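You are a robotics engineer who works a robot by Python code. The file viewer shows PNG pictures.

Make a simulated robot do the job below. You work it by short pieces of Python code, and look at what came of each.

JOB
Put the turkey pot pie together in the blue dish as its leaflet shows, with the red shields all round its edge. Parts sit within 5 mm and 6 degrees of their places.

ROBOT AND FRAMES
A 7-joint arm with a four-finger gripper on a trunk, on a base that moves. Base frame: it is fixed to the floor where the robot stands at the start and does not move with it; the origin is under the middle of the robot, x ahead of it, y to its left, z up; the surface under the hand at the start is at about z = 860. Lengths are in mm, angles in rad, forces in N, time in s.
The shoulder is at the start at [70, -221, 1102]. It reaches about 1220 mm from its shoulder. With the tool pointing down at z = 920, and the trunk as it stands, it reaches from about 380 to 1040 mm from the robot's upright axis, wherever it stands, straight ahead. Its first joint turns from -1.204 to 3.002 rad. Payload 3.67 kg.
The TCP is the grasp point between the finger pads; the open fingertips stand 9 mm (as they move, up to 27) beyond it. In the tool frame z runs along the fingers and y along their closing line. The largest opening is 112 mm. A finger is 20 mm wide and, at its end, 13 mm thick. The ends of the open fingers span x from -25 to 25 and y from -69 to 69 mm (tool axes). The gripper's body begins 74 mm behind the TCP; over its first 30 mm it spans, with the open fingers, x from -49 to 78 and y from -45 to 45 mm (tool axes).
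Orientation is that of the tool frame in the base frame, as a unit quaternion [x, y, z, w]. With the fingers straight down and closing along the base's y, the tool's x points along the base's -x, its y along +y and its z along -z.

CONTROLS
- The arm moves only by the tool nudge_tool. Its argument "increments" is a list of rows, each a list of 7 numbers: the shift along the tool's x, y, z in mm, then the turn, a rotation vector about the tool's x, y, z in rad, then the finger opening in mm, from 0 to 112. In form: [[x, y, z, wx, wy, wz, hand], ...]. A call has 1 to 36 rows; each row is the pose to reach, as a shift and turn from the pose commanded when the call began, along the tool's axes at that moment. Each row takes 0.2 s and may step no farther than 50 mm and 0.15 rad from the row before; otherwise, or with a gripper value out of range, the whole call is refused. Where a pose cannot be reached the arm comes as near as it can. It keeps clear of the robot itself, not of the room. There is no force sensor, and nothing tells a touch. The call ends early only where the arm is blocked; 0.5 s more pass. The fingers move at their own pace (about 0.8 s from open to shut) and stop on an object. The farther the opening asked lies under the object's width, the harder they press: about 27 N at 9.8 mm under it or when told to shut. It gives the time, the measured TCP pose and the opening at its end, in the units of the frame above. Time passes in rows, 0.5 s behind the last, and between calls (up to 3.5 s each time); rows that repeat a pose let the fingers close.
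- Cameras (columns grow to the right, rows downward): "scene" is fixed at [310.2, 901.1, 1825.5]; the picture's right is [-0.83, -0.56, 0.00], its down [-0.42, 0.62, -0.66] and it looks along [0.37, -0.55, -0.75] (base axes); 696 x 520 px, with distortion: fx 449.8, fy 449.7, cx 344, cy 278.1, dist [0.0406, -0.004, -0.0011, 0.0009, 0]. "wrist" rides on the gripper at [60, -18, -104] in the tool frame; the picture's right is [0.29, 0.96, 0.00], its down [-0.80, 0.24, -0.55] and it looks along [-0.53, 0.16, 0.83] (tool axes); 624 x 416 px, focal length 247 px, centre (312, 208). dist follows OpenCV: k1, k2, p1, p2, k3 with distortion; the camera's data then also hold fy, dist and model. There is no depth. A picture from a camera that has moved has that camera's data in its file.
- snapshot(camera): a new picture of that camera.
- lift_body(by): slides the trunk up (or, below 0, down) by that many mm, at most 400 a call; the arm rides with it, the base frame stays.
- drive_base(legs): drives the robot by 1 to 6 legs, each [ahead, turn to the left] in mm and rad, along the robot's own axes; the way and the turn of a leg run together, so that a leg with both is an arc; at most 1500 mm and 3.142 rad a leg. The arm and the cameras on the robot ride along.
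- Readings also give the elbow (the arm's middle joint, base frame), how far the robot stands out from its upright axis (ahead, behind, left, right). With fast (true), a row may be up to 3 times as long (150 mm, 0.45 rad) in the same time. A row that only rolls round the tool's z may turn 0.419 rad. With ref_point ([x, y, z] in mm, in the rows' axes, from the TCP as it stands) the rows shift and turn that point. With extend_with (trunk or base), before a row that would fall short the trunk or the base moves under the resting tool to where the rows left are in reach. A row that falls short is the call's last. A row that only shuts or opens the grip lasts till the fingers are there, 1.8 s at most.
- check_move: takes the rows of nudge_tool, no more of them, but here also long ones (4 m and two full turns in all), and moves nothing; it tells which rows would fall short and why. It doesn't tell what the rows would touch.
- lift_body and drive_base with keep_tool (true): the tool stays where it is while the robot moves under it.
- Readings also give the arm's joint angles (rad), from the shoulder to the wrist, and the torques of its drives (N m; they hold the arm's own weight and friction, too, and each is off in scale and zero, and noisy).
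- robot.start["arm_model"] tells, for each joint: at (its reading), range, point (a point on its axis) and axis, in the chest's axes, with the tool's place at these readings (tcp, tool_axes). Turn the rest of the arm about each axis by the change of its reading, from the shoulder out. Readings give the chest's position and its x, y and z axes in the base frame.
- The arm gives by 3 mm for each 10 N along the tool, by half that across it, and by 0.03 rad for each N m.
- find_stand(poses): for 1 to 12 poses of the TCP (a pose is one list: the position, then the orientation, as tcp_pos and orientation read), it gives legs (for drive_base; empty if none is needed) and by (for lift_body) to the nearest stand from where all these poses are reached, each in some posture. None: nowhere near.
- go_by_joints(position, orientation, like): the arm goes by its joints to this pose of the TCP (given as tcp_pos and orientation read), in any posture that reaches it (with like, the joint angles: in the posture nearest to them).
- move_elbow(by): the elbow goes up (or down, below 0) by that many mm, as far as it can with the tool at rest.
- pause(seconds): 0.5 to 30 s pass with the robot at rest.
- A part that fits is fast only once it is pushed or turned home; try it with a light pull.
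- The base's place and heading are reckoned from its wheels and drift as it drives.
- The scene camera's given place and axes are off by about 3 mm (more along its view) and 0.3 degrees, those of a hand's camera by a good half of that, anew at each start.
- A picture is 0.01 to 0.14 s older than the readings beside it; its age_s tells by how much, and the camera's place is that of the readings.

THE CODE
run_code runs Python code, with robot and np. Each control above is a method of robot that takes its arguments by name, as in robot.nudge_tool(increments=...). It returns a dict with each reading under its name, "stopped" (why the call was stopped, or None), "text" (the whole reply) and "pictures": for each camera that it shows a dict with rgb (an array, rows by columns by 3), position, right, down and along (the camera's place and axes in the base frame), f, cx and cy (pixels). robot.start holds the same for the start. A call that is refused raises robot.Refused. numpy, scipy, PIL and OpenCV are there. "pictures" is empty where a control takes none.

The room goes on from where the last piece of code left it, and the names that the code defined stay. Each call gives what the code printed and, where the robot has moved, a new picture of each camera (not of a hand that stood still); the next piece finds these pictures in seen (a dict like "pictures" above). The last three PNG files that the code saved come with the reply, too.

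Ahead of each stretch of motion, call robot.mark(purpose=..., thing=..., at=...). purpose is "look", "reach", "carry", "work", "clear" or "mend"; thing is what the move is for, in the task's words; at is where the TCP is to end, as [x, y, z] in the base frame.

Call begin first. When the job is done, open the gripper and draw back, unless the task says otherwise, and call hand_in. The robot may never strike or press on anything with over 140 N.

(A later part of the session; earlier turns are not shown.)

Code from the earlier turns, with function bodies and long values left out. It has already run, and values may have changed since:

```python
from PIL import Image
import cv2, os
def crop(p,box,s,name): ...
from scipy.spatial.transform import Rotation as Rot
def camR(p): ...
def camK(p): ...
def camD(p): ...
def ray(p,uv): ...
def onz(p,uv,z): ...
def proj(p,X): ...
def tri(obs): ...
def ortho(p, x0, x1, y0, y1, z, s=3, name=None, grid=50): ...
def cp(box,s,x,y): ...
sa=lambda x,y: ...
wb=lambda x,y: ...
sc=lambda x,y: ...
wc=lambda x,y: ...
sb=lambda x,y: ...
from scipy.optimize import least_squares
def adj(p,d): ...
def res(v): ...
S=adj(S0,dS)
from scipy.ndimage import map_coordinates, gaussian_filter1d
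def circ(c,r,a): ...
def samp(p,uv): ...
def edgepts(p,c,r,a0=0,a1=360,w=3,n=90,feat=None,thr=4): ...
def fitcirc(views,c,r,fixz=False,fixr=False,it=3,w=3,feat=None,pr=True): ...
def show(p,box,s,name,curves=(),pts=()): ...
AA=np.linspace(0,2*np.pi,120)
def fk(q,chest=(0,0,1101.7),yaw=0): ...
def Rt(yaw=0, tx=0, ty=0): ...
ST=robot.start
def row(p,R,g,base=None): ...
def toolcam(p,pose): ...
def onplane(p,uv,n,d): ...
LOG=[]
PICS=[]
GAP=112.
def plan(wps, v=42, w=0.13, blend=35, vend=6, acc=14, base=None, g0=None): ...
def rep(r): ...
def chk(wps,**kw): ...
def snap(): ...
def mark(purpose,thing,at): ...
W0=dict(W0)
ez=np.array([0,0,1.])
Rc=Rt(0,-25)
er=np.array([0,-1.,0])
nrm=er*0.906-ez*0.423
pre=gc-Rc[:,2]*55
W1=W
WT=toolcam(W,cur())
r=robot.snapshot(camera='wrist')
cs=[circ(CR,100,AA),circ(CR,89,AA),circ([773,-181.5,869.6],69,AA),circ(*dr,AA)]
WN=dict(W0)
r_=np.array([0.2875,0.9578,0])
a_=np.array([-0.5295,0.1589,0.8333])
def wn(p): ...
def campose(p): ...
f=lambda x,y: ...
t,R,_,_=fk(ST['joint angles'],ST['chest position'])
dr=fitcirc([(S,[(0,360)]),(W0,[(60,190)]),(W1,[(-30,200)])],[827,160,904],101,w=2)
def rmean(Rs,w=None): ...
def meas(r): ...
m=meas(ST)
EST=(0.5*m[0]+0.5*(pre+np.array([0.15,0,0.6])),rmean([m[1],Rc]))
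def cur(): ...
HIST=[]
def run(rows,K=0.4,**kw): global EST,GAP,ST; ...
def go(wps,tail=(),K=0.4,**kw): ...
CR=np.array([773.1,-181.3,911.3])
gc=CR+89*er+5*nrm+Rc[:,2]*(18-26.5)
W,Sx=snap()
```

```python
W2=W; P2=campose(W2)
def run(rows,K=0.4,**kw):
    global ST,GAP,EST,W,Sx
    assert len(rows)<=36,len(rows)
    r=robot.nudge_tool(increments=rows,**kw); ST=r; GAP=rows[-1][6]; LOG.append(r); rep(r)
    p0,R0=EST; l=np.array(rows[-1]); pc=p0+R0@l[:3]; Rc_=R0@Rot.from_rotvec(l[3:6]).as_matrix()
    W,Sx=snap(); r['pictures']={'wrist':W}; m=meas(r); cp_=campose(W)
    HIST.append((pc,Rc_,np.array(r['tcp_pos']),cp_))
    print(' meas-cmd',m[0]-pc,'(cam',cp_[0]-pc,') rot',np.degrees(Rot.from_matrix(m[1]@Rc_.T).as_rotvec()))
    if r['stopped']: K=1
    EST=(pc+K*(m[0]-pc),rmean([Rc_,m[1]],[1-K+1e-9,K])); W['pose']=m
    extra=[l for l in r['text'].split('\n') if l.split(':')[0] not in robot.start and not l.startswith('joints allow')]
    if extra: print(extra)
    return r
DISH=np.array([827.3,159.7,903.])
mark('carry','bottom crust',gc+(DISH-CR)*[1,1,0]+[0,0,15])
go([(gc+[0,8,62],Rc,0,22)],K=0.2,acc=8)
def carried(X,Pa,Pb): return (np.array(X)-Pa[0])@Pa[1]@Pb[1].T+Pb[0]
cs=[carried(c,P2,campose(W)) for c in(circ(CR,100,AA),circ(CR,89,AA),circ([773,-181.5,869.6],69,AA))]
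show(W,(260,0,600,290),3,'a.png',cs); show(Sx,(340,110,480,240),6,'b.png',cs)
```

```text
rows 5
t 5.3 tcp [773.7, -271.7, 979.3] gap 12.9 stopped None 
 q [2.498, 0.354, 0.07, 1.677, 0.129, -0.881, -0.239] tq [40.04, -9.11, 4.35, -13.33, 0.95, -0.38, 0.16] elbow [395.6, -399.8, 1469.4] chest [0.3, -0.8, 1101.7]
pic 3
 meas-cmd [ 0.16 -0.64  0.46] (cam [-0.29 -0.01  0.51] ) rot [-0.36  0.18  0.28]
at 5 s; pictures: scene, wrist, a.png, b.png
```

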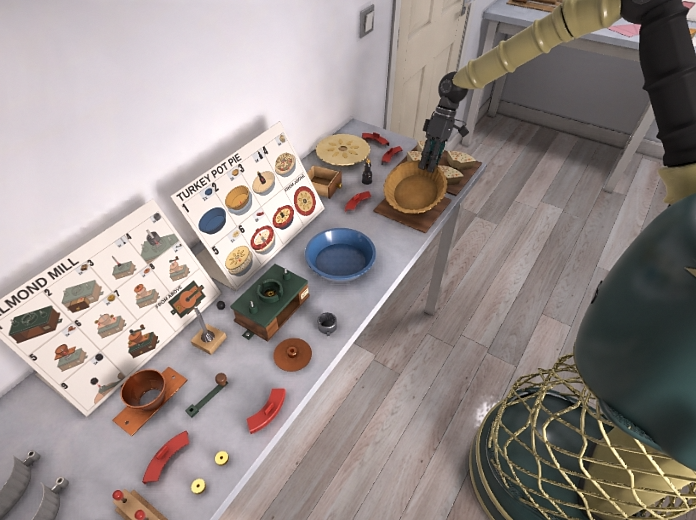

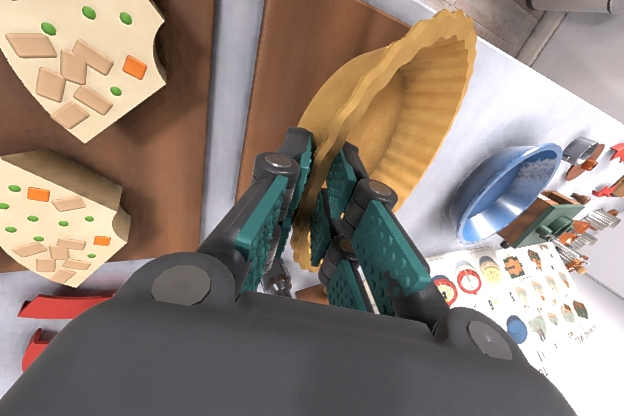

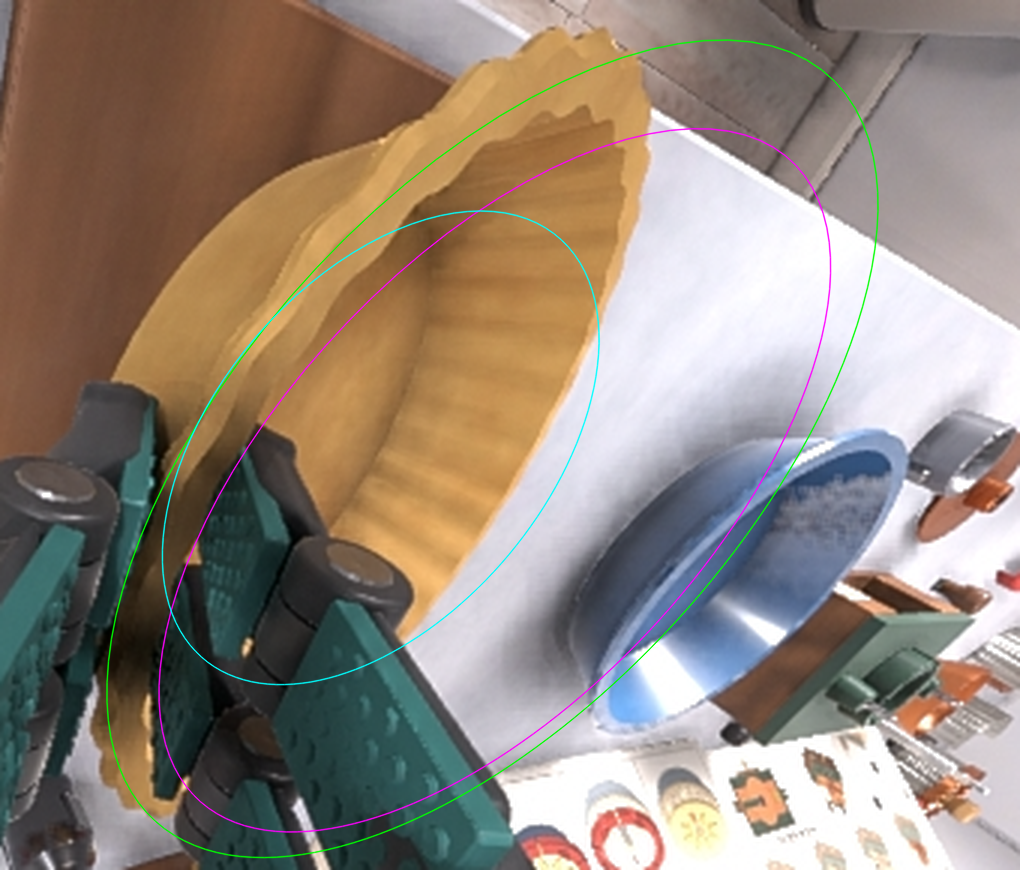

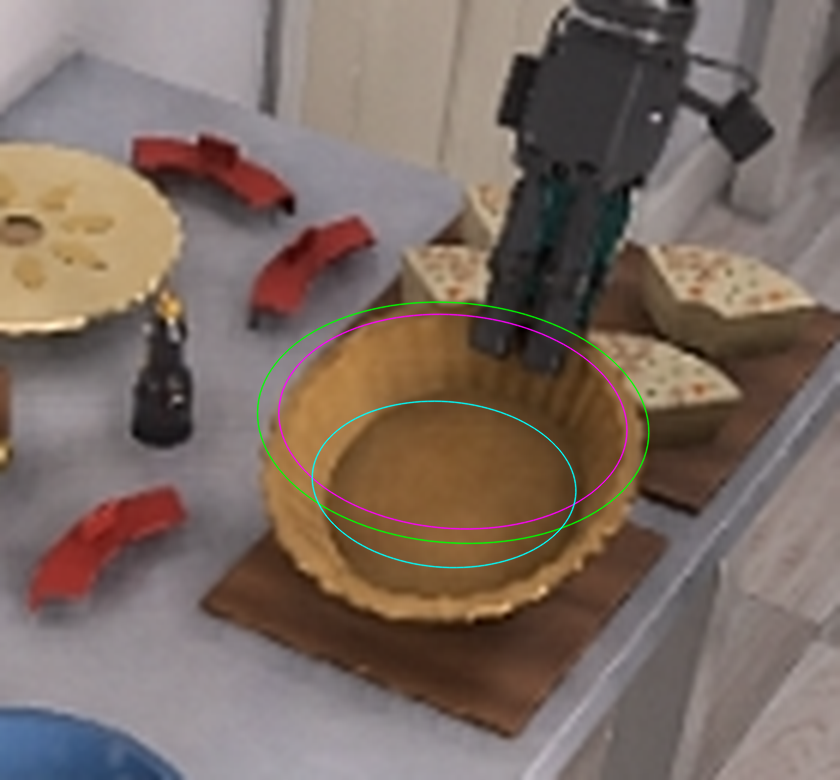

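```python
def circ3(c,Rm,r,h,a): return (np.c_[r*np.cos(a),r*np.sin(a),np.full(len(a),h)])@Rm.T+c
def edge_curve(p,C,C2,w=3,feat=None,thr=4):
    # C: points, C2: the same shifted along the tangent
    u=proj(p,C); t=proj(p,C2)-u; nn=np.c_[t[:,1],-t[:,0]]; nn/=np.linalg.norm(nn,axis=1,keepdims=True)
    s=np.arange(-w,w+.01,0.125); P=samp(p,u[:,None]+s[None,:,None]*nn[:,None])
    if feat is None: g=np.linalg.norm(gaussian_filter1d(P,4,axis=1,order=1,mode='nearest'),axis=2)*8
    else: g=np.abs(gaussian_filter1d(P@np.array(feat,float),4,axis=1,order=1,mode='nearest'))*8
    i=g.argmax(1); ok=(i>1)&(i<len(s)-2)&(g.max(1)>thr)&(u[:,0]>2)&(u[:,1]>2)&(u[:,0]<p['rgb'].shape[1]-3)&(u[:,1]<p['rgb'].shape[0]-3)
    return u+s[i][:,None]*nn,nn,ok
def fitpose(items,c,Rm,ws=(6,4,3,2),pr=True):
    # items: (picture,r,h,a0,a1)
    c=np.array(c,float)
    for w in ws:
        E=[]
        for p,r,h,a0,a1 in items:
            a=np.radians(np.arange(a0,a1,2.5)); e,nn,ok=edge_curve(p,circ3(c,Rm,r,h,a),circ3(c,Rm,r,h,a+.01),w); E.append((p,r,h,a[ok],e[ok],nn[ok]))
        def f(v):
            R=Rot.from_rotvec([v[3],v[4],0]).as_matrix()@Rm
            return np.concatenate([((proj(p,circ3(c+v[:3],R,r,h,a))-e)*nn).sum(1) for p,r,h,a,e,nn in E if len(a)]+[v[:3]*0.02,v[3:]*1])
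        o=least_squares(f,np.zeros(5),loss='cauchy',f_scale=0.7); c=c+o.x[:3]; Rm=Rot.from_rotvec([o.x[3],o.x[4],0]).as_matrix()@Rm
    if pr: print('c',c,'normal',Rm[:,2],'tilt %.1f'%np.degrees(np.arccos(Rm[2,2])),'med %.2f'%np.median(np.abs(o.fun)))
    return c,Rm
piv=carried(CR+95*er-[0,0,2],P2,campose(W))
Rm=Rot.from_euler('x',-19,degrees=True).as_matrix(); c=piv+Rm@[0,95,2]
c,Rm=fitpose([(W,99.5,0,-20,200),(W,89,0,150,250),(Sx,99.5,-2,-20,200),(W,73,-46,170,260)],c,Rm,ws=(10,7,5,3,2))
cs=[circ3(c,Rm,r,h,AA) for r,h in((100,0),(89,0),(69,-42),(73,-46))]
print('lowest',cs[3][:,2].min())
show(W,(260,0,600,290),3,'a.png',cs); show(Sx,(340,110,480,240),6,'b.png',cs)
```

```text
c [ 775.57 -180.45  942.9 ] normal [-0.    0.38  0.92] tilt 22.5 med 0.42
lowest 872.4708788376688
at 5 s; pictures: a.png, b.png
```

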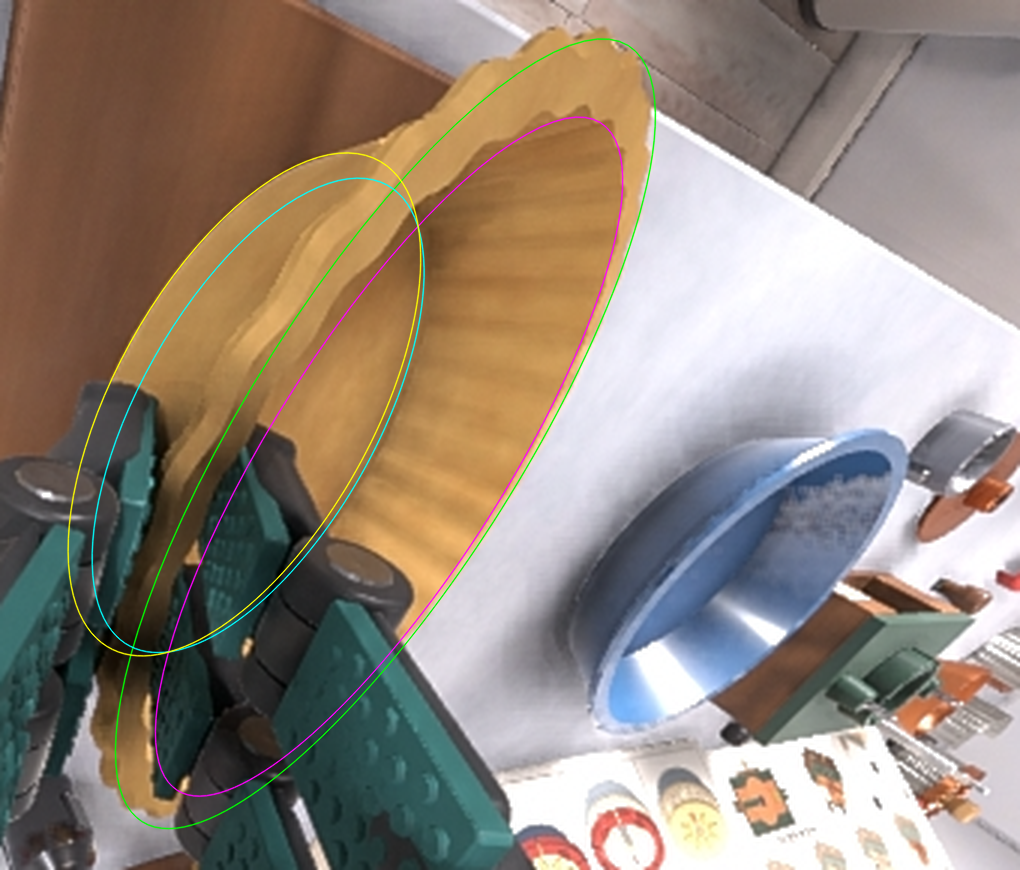

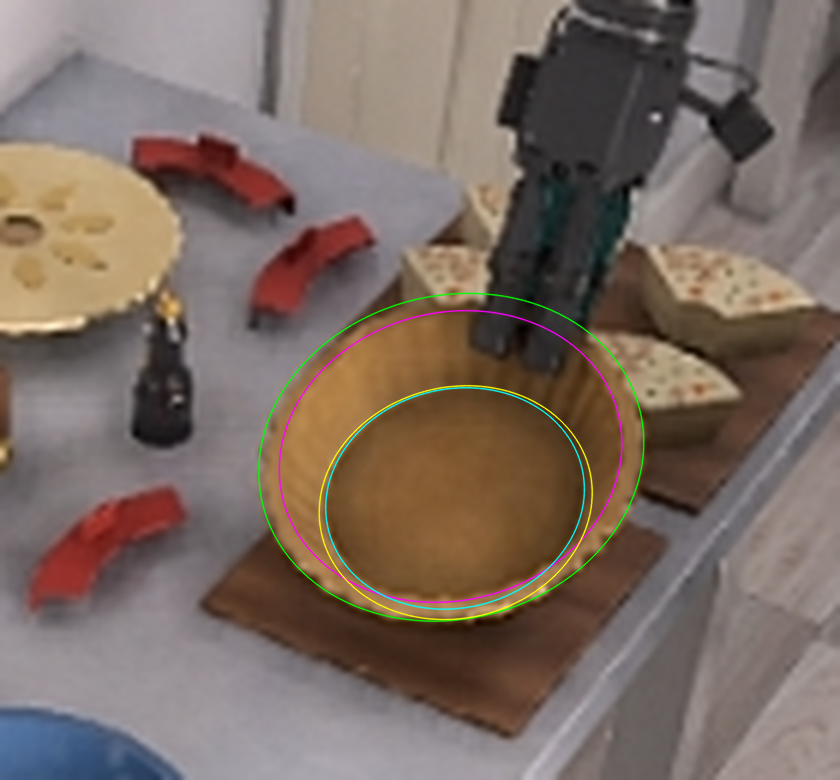

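```python
Rm=Rot.from_euler('x',-20,degrees=True).as_matrix(); c=piv+Rm@[0,95,2]
c,Rm=fitpose([(W,99.5,0,30,130),(W,89,0,150,255),(W,89,0,60,150),(Sx,99.5,-2,-70,240),(Sx,69,-42,180,360),(W,73,-46,170,260)],c,Rm,ws=(4,3,3,2))
cs=[circ3(c,Rm,r,h,AA) for r,h in((100,0),(89,0),(69,-42),(73,-46))]
print('lowest',cs[3][:,2].min(),'near rim',circ3(c,Rm,95,-2,np.array([-np.pi/2])),piv)
show(W,(260,0,600,290),3,'a.png',cs); show(Sx,(340,110,480,240),6,'b.png',cs)
crop(W,(260,100,400,280),6,'c.png')
```

```text
c [ 774.9  -180.54  942.2 ] normal [-0.    0.37  0.93] tilt 21.6 med 0.45
lowest 872.5189437270878 near rim [[ 774.87 -269.58  975.38]] [ 773.19 -268.15  970.91]
at 5 s; pictures: a.png, b.png, c.png
```

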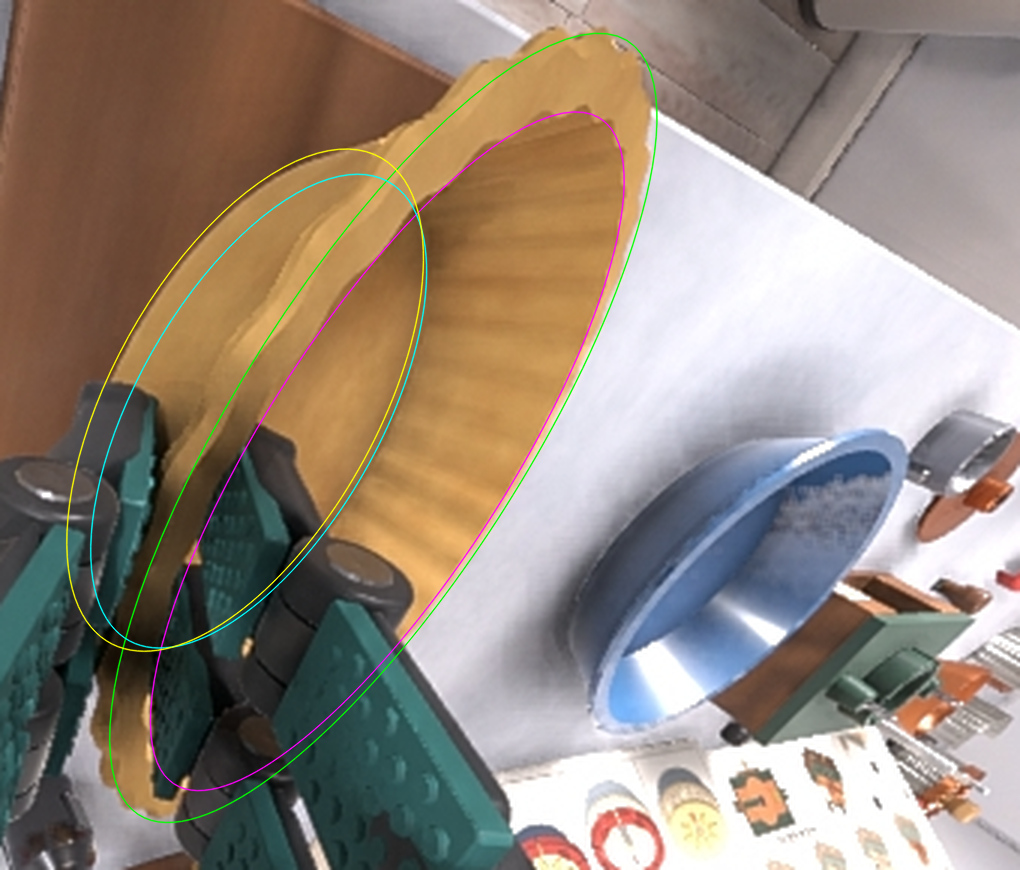

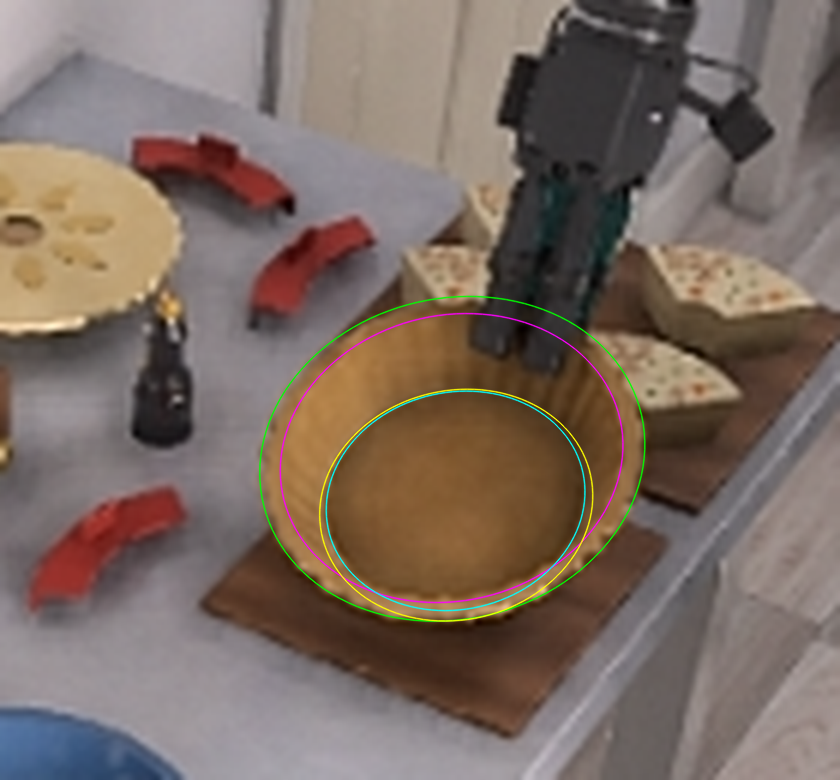

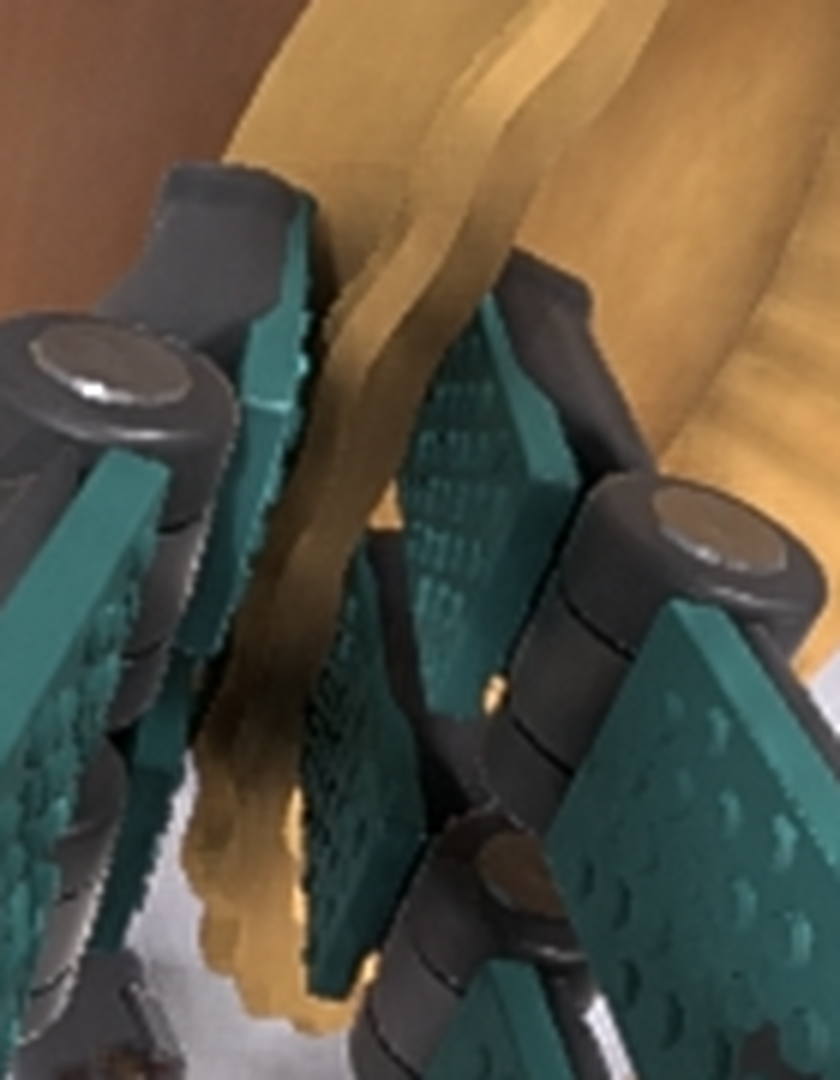

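```python
P3=campose(W); cT=P3[1].T@(c-P3[0]); RmT=P3[1].T@Rm; print(cT,RmT[:,2])
Rd=Rt(0,-40); print((Rd@RmT)[:,2])
hov=np.array([827.3,160,974])-Rd@cT; print(hov)
p0,R0=cur()
wps=[(p0+[3,15,32],Rt(0,-34),0,25),(hov+[-8,-70,6],Rd,0,36),(hov,Rd,0,30)]
chk(wps,acc=8)
mark('carry','bottom crust',hov-[0,0,51])
go(wps,acc=8,K=0.3)
P=campose(W); c=P[0]+P[1]@cT; Rm=P[1]@RmT
c,Rm=fitpose([(W,99.5,0,30,130),(W,89,0,150,255),(W,89,0,60,150),(Sx,99.5,-2,-70,240),(Sx,69,-42,180,360),(W,73,-46,170,260)],c,Rm,ws=(4,3,3,2))
cs=[circ3(c,Rm,r,h,AA) for r,h in((100,0),(89,0),(73,-46))]+[circ(DISH,101,AA)]
show(W,(200,0,560,320),3,'a.png',cs); show(Sx,(280,170,420,300),6,'b.png',cs)
```

```text
[-2.56 66.15 71.33] [ 0.    0.72 -0.69]
[-0.    0.11  0.99]
[824.74  63.48 986.12]
14 every row is in reach
rows 14
t 8.5 tcp [825.0, 63.7, 986.6] gap 12.9 stopped None 
 q [2.304, 0.131, 0.443, 1.536, 0.412, -0.74, -0.099] tq [46.45, 4.03, 6.58, -13.33, 1.29, -0.23, 0.13] elbow [474.5, -272.0, 1424.8] chest [0.4, -0.8, 1101.3]
pic 4
 meas-cmd [0.08 1.89 0.43] (cam [-0.09  3.56  0.38] ) rot [-0.04  0.08 -0.24]
c [826.65 164.37 974.86] normal [-0.01  0.12  0.99] tilt 6.8 med 0.59
at 9 s; pictures: scene, wrist, a.png, b.png
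```

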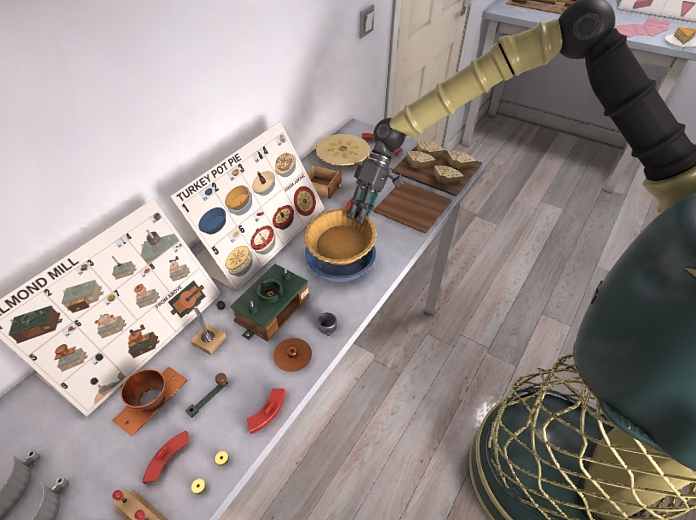

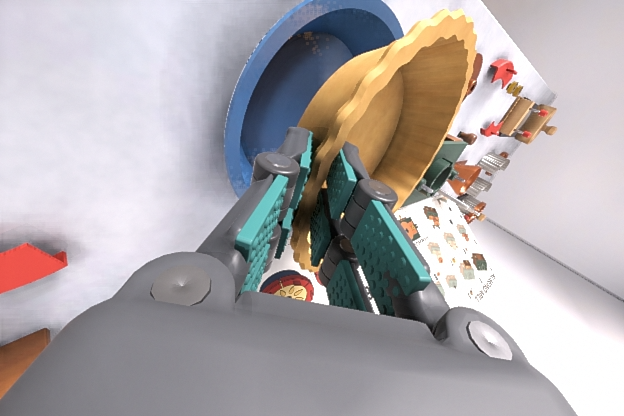

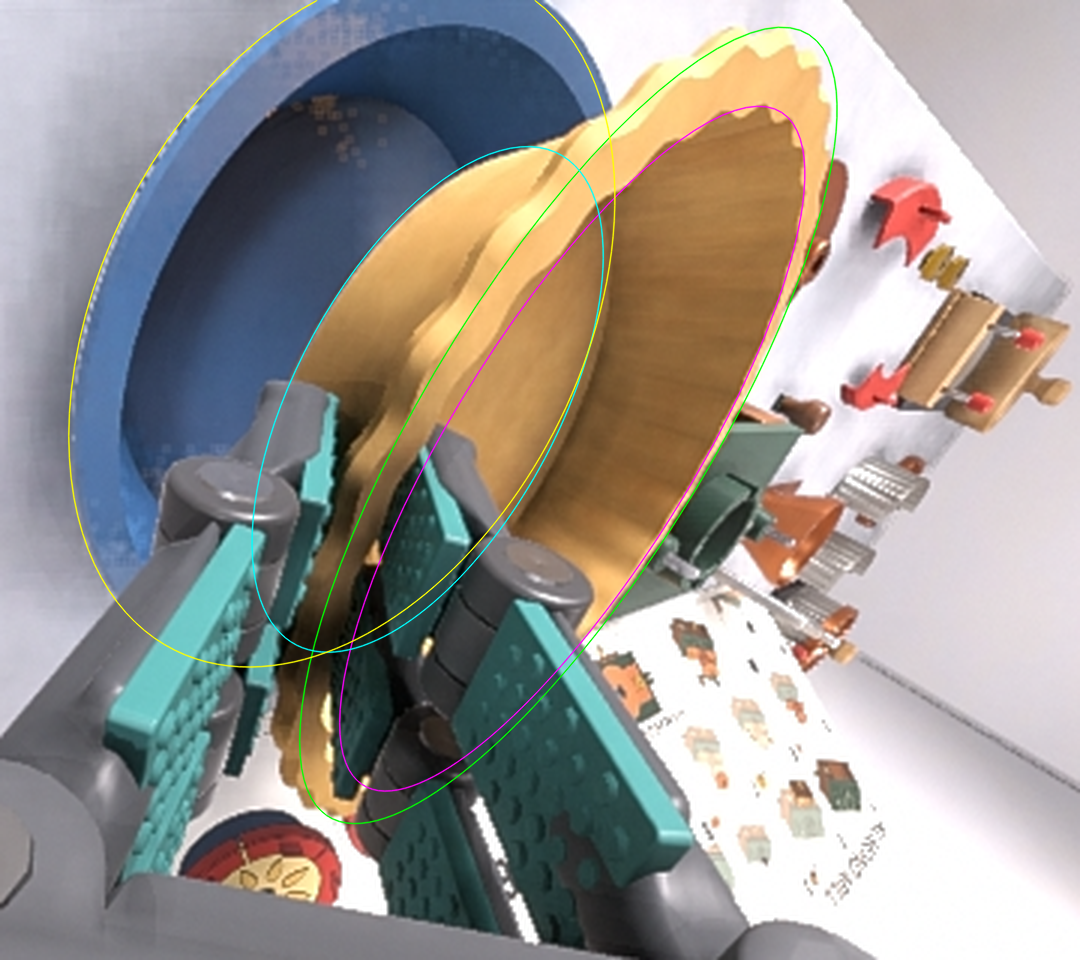

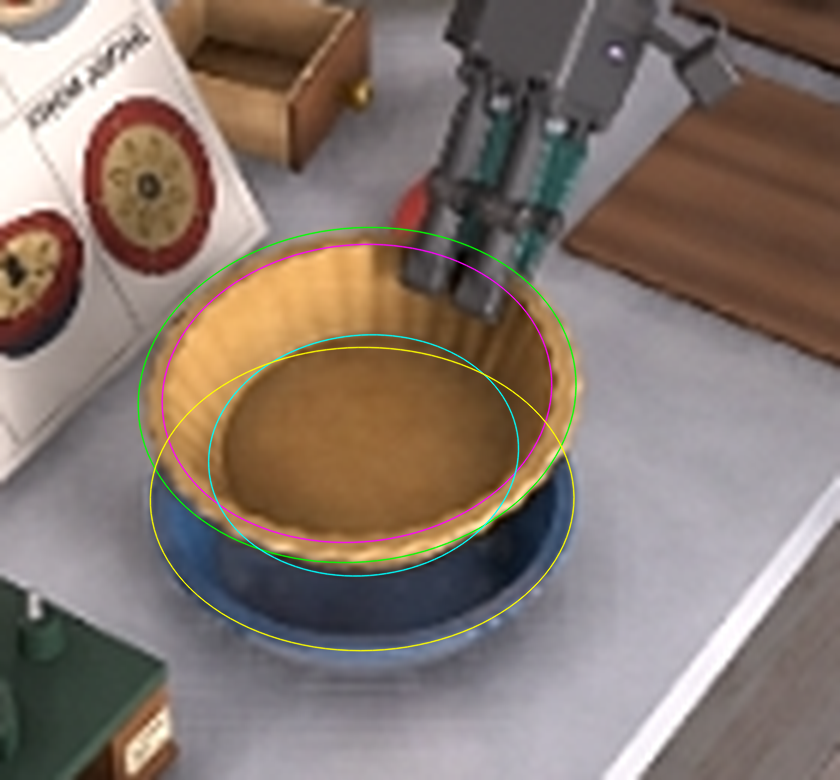

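```python
W4=W
EST=(HIST[-1][0]+[0,0.5,0.2],EST[1])
rel=np.array([825.0,63.5,940.0])
go([(rel,Rd,0,16)],K=0.15,acc=6,vend=4)
P=cur(); c=P[0]+P[1]@cT; Rm=P[1]@RmT
cs=[circ3(c,Rm,r,h,AA) for r,h in((100,0),(89,0),(73,-46))]+[circ(DISH,101,AA)]
show(W,(200,0,560,320),3,'a.png',cs); show(Sx,(280,170,420,300),6,'b.png',cs)
```

```text
rows 4
t 10.0 tcp [827.4, 63.0, 939.1] gap 12.9 stopped None 
 q [2.241, 0.14, 0.45, 1.541, 0.407, -0.689, -0.138] tq [47.17, 3.58, 7.1, -12.65, 1.18, -0.44, 0.17] elbow [497.2, -276.3, 1396.4] chest [0.4, -0.8, 1101.3]
pic 5
 meas-cmd [ 1.89  0.12 -0.96] (cam [ 1.38  0.74 -1.01] ) rot [-0.08  0.03 -0.24]
at 10 s; pictures: scene, wrist, a.png, b.png
```

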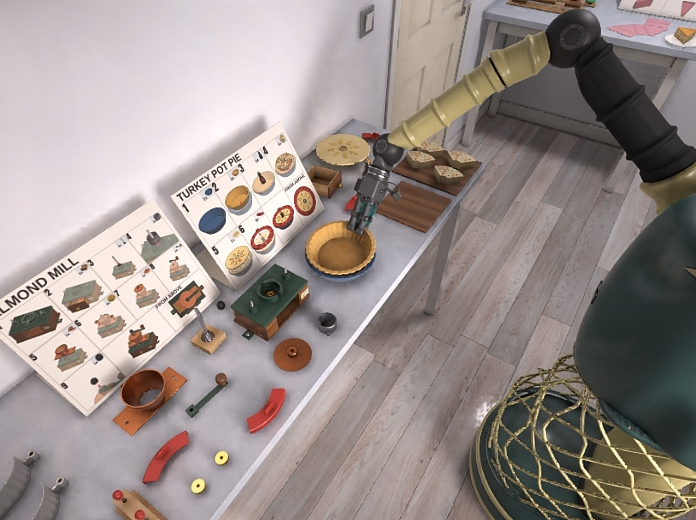

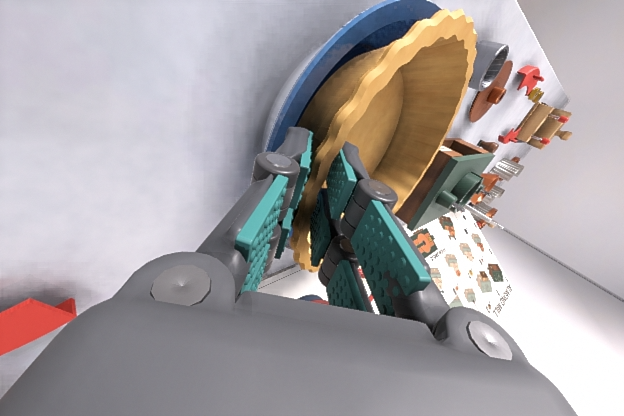

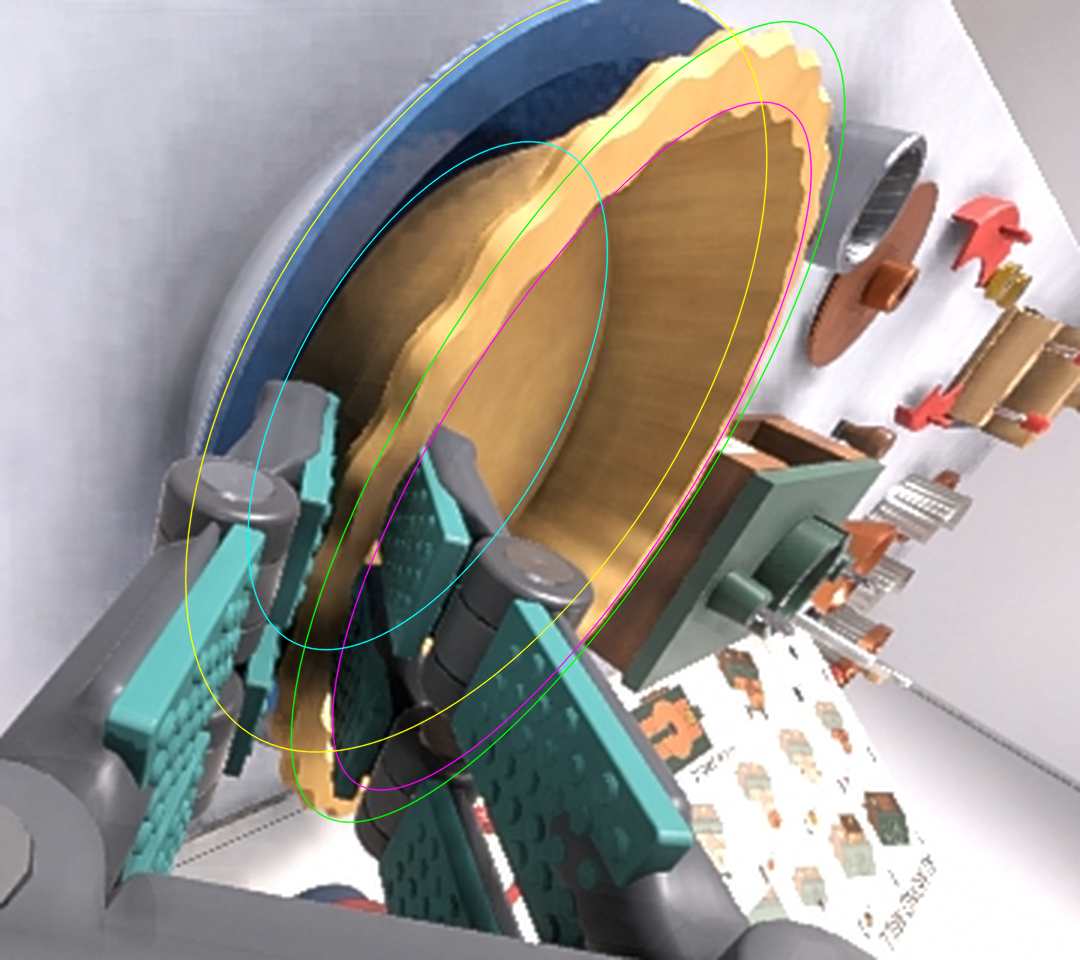

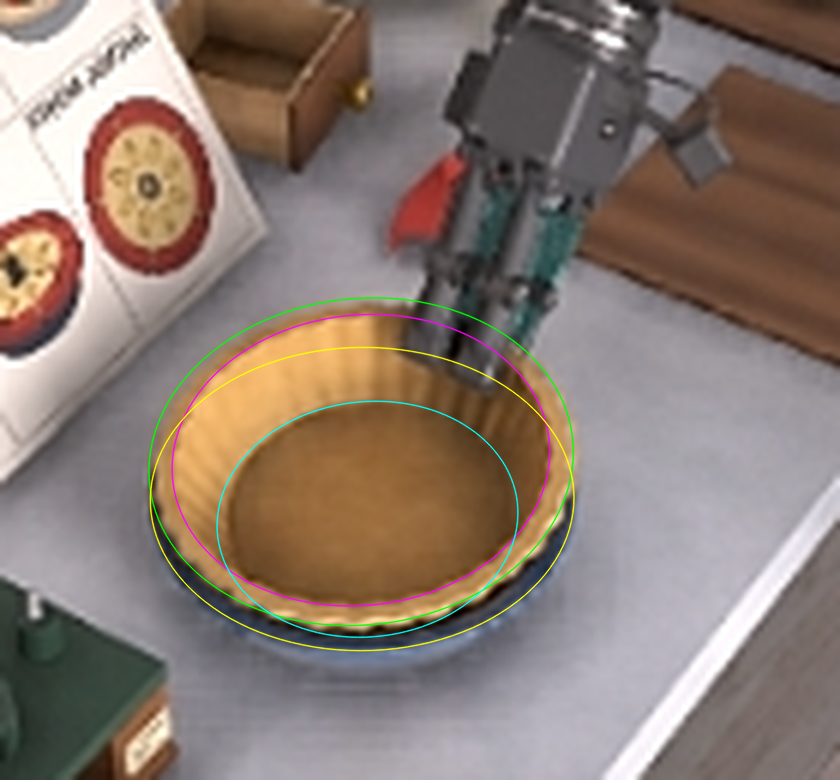

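```python
def vplane(p,c,h0,h1,wd,s=8):
    # view resampled on the upright plane through c that faces the camera
    d=np.array(c[:2])-p['position'][:2]; d/=np.linalg.norm(d); e=np.array([d[1],-d[0],0])
    U,Z=np.meshgrid(np.arange(-wd,wd,1/s),np.arange(h1,h0,-1/s))
    X=np.r_[c[:2],0]+U.ravel()[:,None]*e+Z.ravel()[:,None]*ez
    uv=proj(p,X).astype(np.float32).reshape(U.shape+(2,)); im=np.ascontiguousarray(cv2.remap(p['rgb'],uv[...,0],uv[...,1],cv2.INTER_CUBIC))
    for z in np.arange(np.ceil(h0/10)*10,h1,10):
        r=int((h1-z)*s); cv2.putText(im,str(int(z)),(0,r+4),0,0.4,(0,255,0),1)
        for u in np.arange(-20,21,10): cv2.drawMarker(im,(int((u+wd)*s),r),(0,255,0),0,5,1)
    return im
BIRD=np.array([970.3,-215.3,860])
Image.fromarray(np.hstack([vplane(p,BIRD,830,970,30) for p in(S,W0,W1)])).save('a.png')
```

```text
at 10 s; pictures: a.png
```

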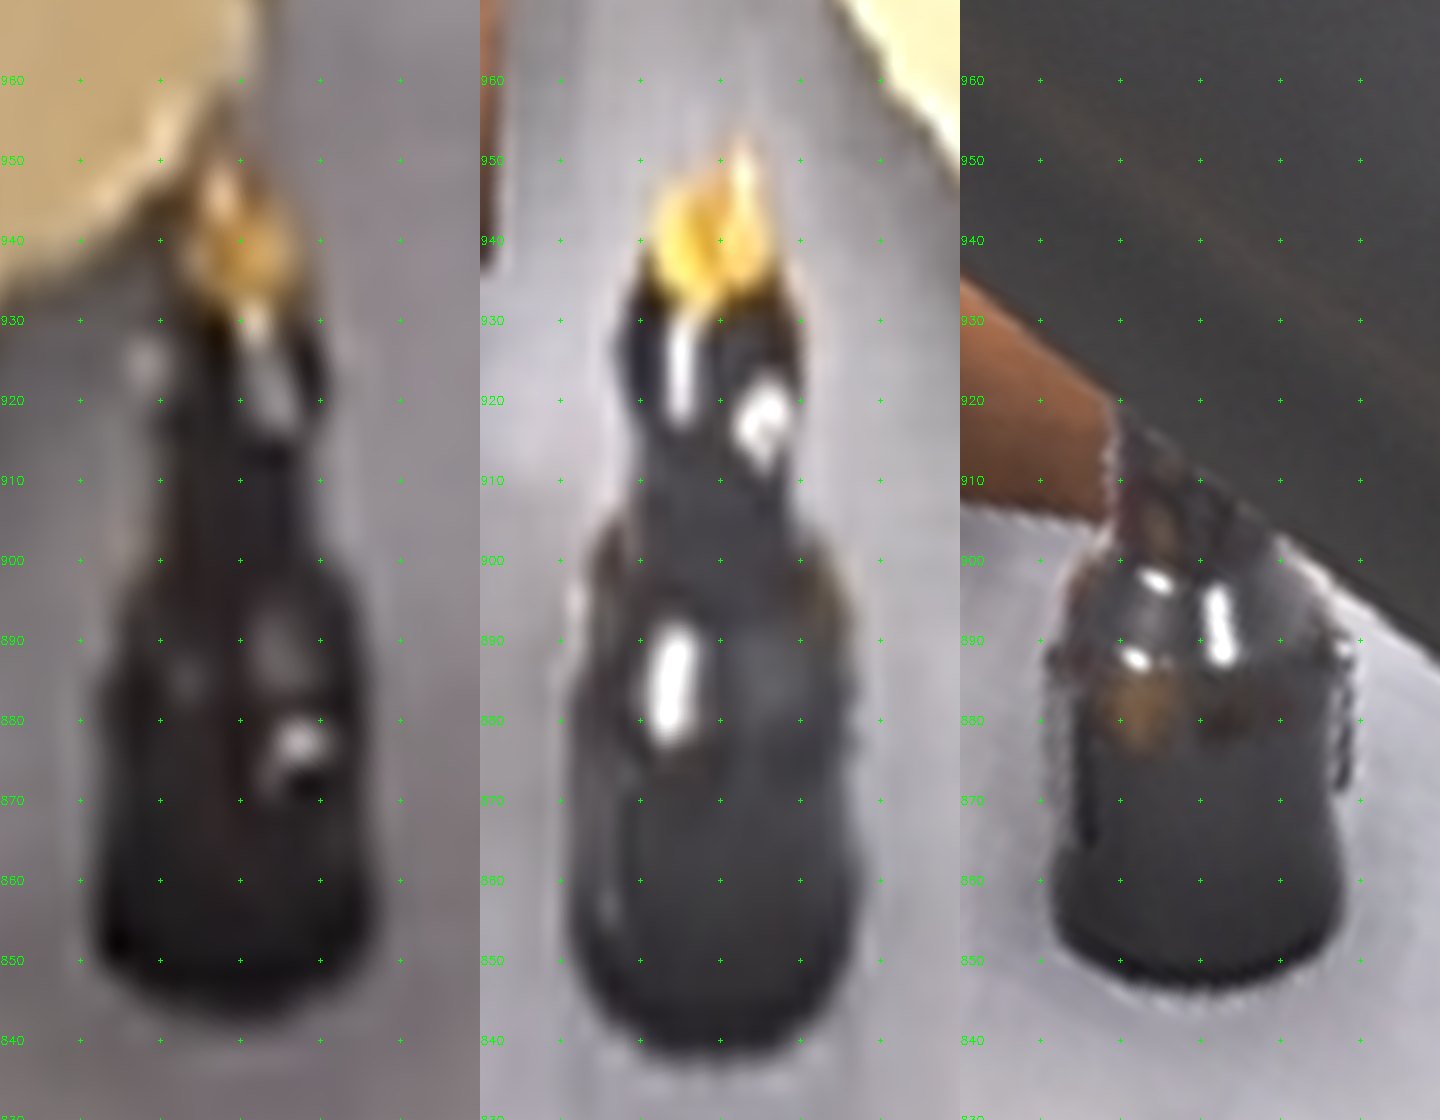

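```python
p0,R0=cur()
mark('clear','bottom crust',p0-R0[:,2]*45+R0[:,1]*8)
rows=[[0,1.5,0,0,0,0,10],[0,4,-1,0,0,0,15],[0,6,-3,0,0,0,20],[0,8,-8,0,0,0,26],[0,8,-16,0,0,0,32],[0,8,-28,0,0,0,36],[0,8,-45,0,0,0,40]]
run(rows,K=0.15)
```

```text
t 12.5 tcp [825.4, 42.0, 979.8] gap 39.7 stopped None 
 q [2.3, 0.166, 0.435, 1.546, 0.391, -0.749, -0.122] tq [45.67, 1.66, 5.82, -12.77, 0.94, -0.33, 0.18] elbow [479.0, -292.2, 1419.4] chest [0.2, -0.8, 1101.4]
pic 6
 meas-cmd [-0.03  0.8   0.82] (cam [-0.2   0.32  1.32] ) rot [ 0.01 -0.01  0.29]
at 13 s; pictures: scene, wrist
```

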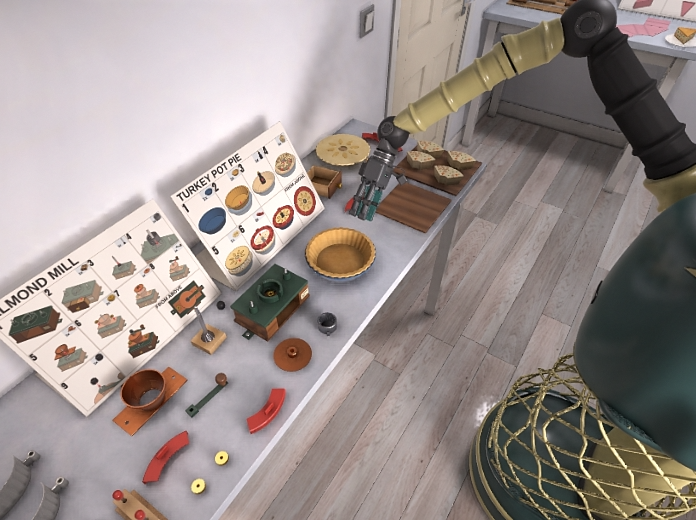

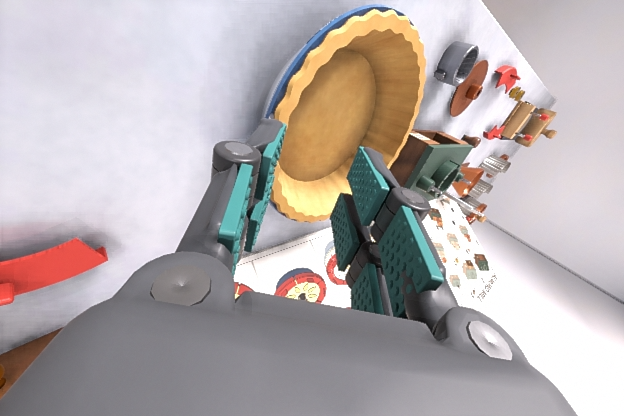

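```python
def estcam(p,pose):
    q=dict(p); t,R=pose; q['position']=t+R@WN['position']
    for k in('right','down','along'): q[k]=R@WN[k]
    return q
W6=estcam(W,cur()); S6=Sx
c,Rm=fitpose([(W6,89,0,-180,-120),(W6,89,0,60,180),(W6,89,0,-60,10),(Sx,89,0,0,360),(W6,69,-42,80,200),(Sx,69,-42,200,380)],[827,160,910.5],np.eye(3),ws=(5,3,3,2))
cs=[circ3(c,Rm,r,h,AA) for r,h in((100,0),(89,0),(69,-42))]+[circ(DISH,101,AA)]
show(W6,(240,0,460,240),4.5,'a.png',cs); show(Sx,(290,210,390,300),9,'b.png',cs)
```

```text
c [827.89 160.14 908.92] normal [0. 0. 1.] tilt 0.3 med 0.43
at 13 s; pictures: a.png, b.png
```

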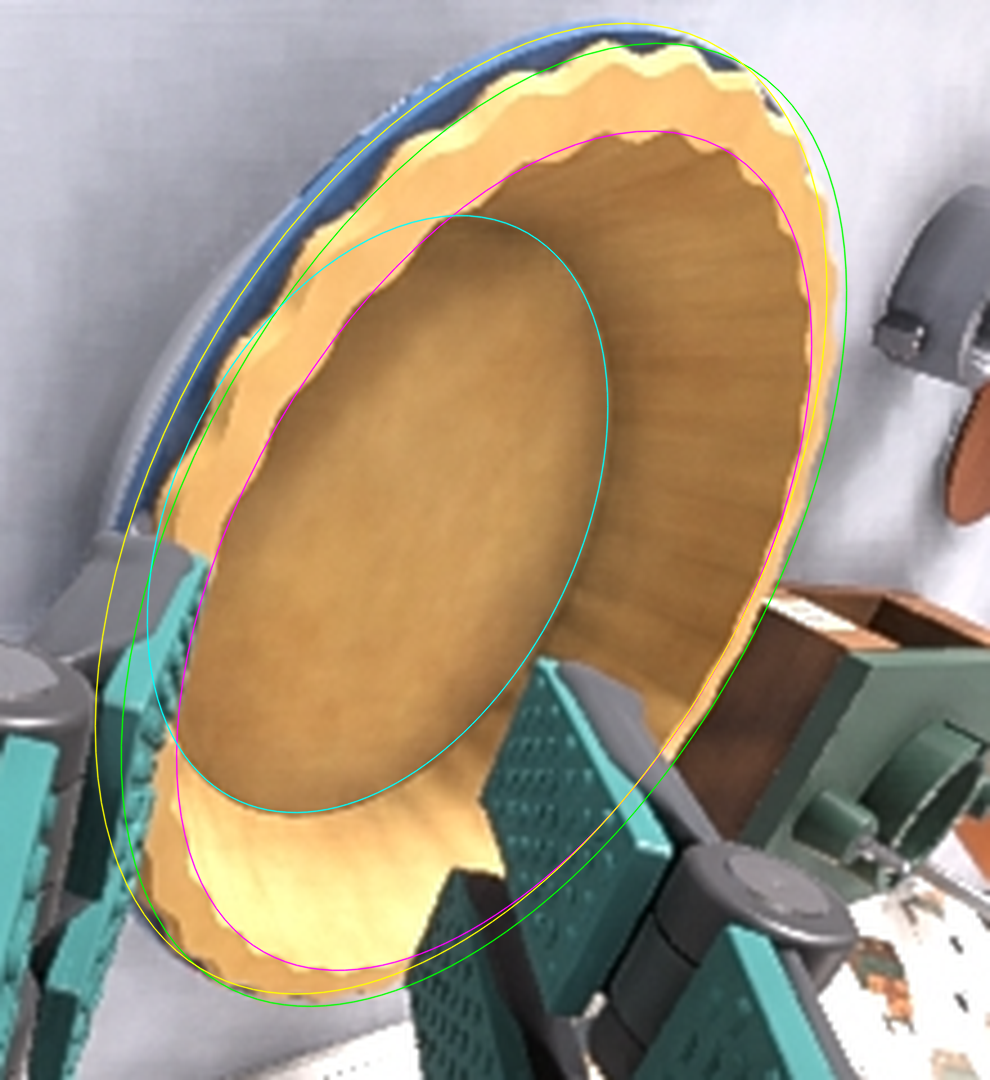

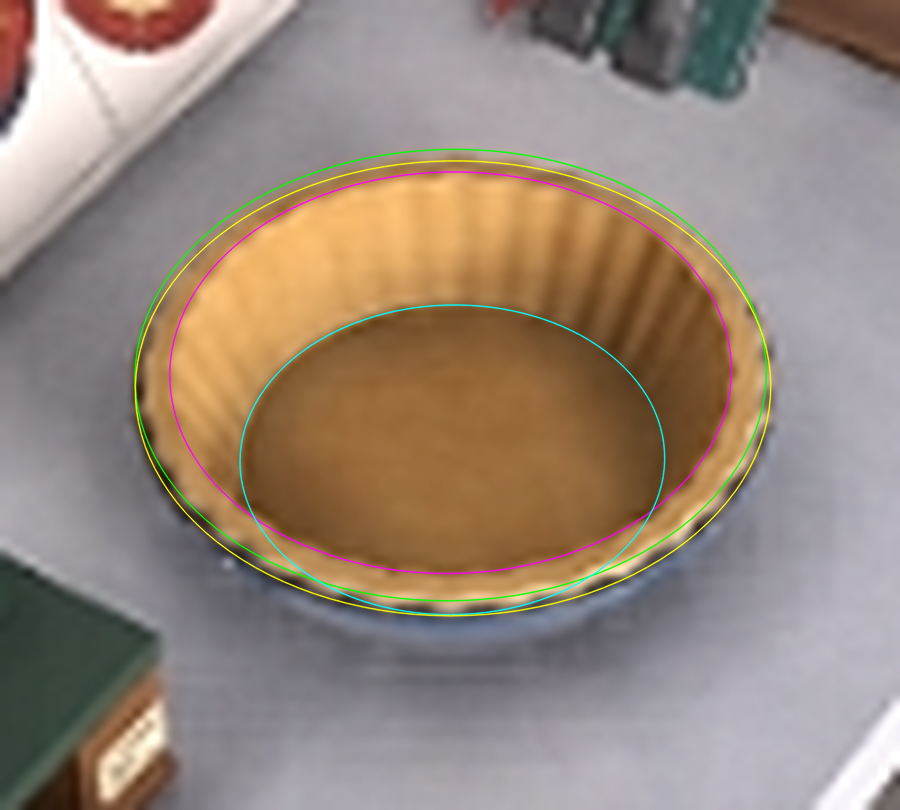

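```python
PIE=np.array([827.7,160.0,909.3])
BIRD=np.array([970.5,-214.6,860])
wps=[(BIRD+[0,0,135],Rt(0),60)]
chk(wps+[(BIRD+[0,0,40],Rt(0),50)])
mark('reach','pie bird',BIRD+[0,0,40])
go([(np.array([900,-95,1005]),Rt(0,-18),52)]+wps,K=0.15,blend=90)
W7=estcam(W,cur())
cs=[circ(BIRD,18,AA),circ(BIRD+[0,0,65],11.5,AA),circ(BIRD+[0,0,30],16.5,AA)]
show(W7,(240,90,400,260),6,'a.png',cs)
```

```text
12 every row is in reach
rows 10
t 15.2 tcp [969.9, -215.0, 994.3] gap 59.5 stopped None 
 q [2.189, -0.021, -0.023, 1.028, 0.033, -1.159, -0.01] tq [52.07, 1.79, -2.97, -16.05, 0.05, -0.07, 0.16] elbow [515.4, -209.7, 1374.0] chest [0.2, -0.5, 1102.2]
pic 7
 meas-cmd [-0.33  0.69 -0.09] (cam [-0.06  1.78  0.52] ) rot [-0.19 -0.19  0.13]
at 15 s; pictures: scene, wrist, a.png
```

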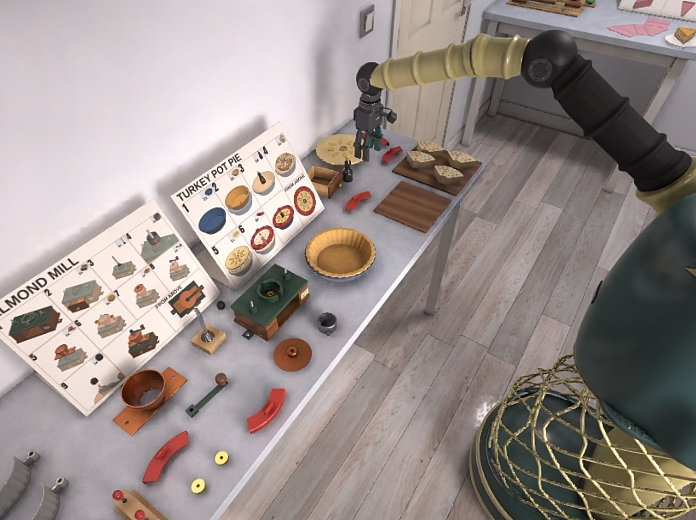

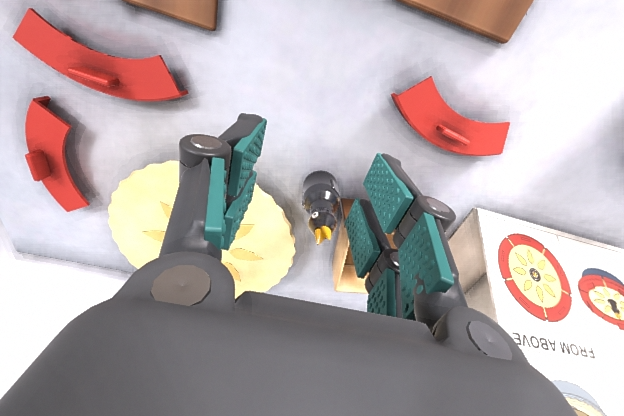

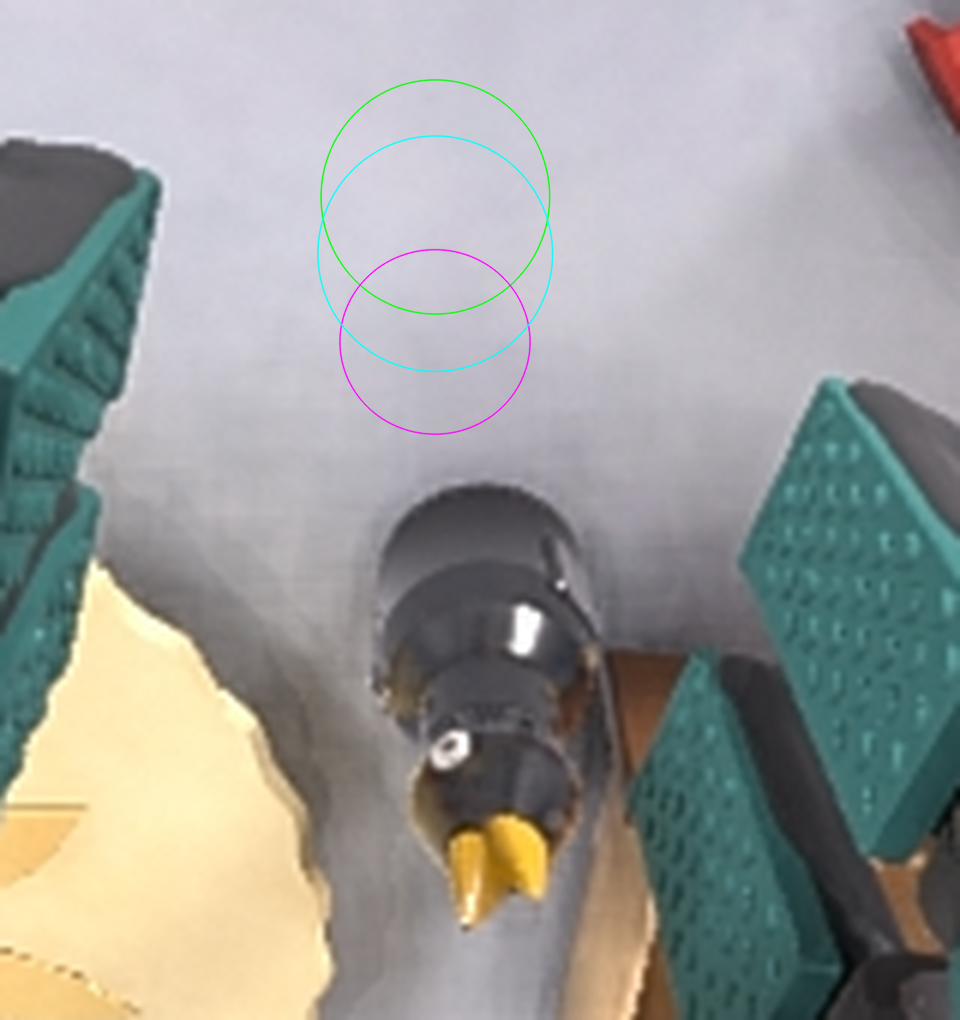

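```python
ims=[np.array(Image.fromarray(s['rgb']).crop((300,120,420,220)).resize((480,400),Image.LANCZOS)) for w,s in [PICS[i] for i in(0,3,4,5,6,7)]]
Image.fromarray(np.vstack([np.hstack(ims[:3]),np.hstack(ims[3:])])).save('a.png')
S7=Sx
ortho(W7,880,1260,-520,-20,860,2.6,'b.png',20)
B2,rr=tri([(W7,cp((240,90),6,497,850)),(S7,[347.5,160.5])]); print(B2,rr, onz(W7,cp((240,90),6,482,590),860))
crop(W7,(470,200,624,380),6,'c.png')
```

```text
[1033.67 -185.98  933.83] [1.9154092342965163, 1.9154092342966835] [1034.76 -186.26  860.  ]
at 15 s; pictures: a.png, b.png, c.png
```

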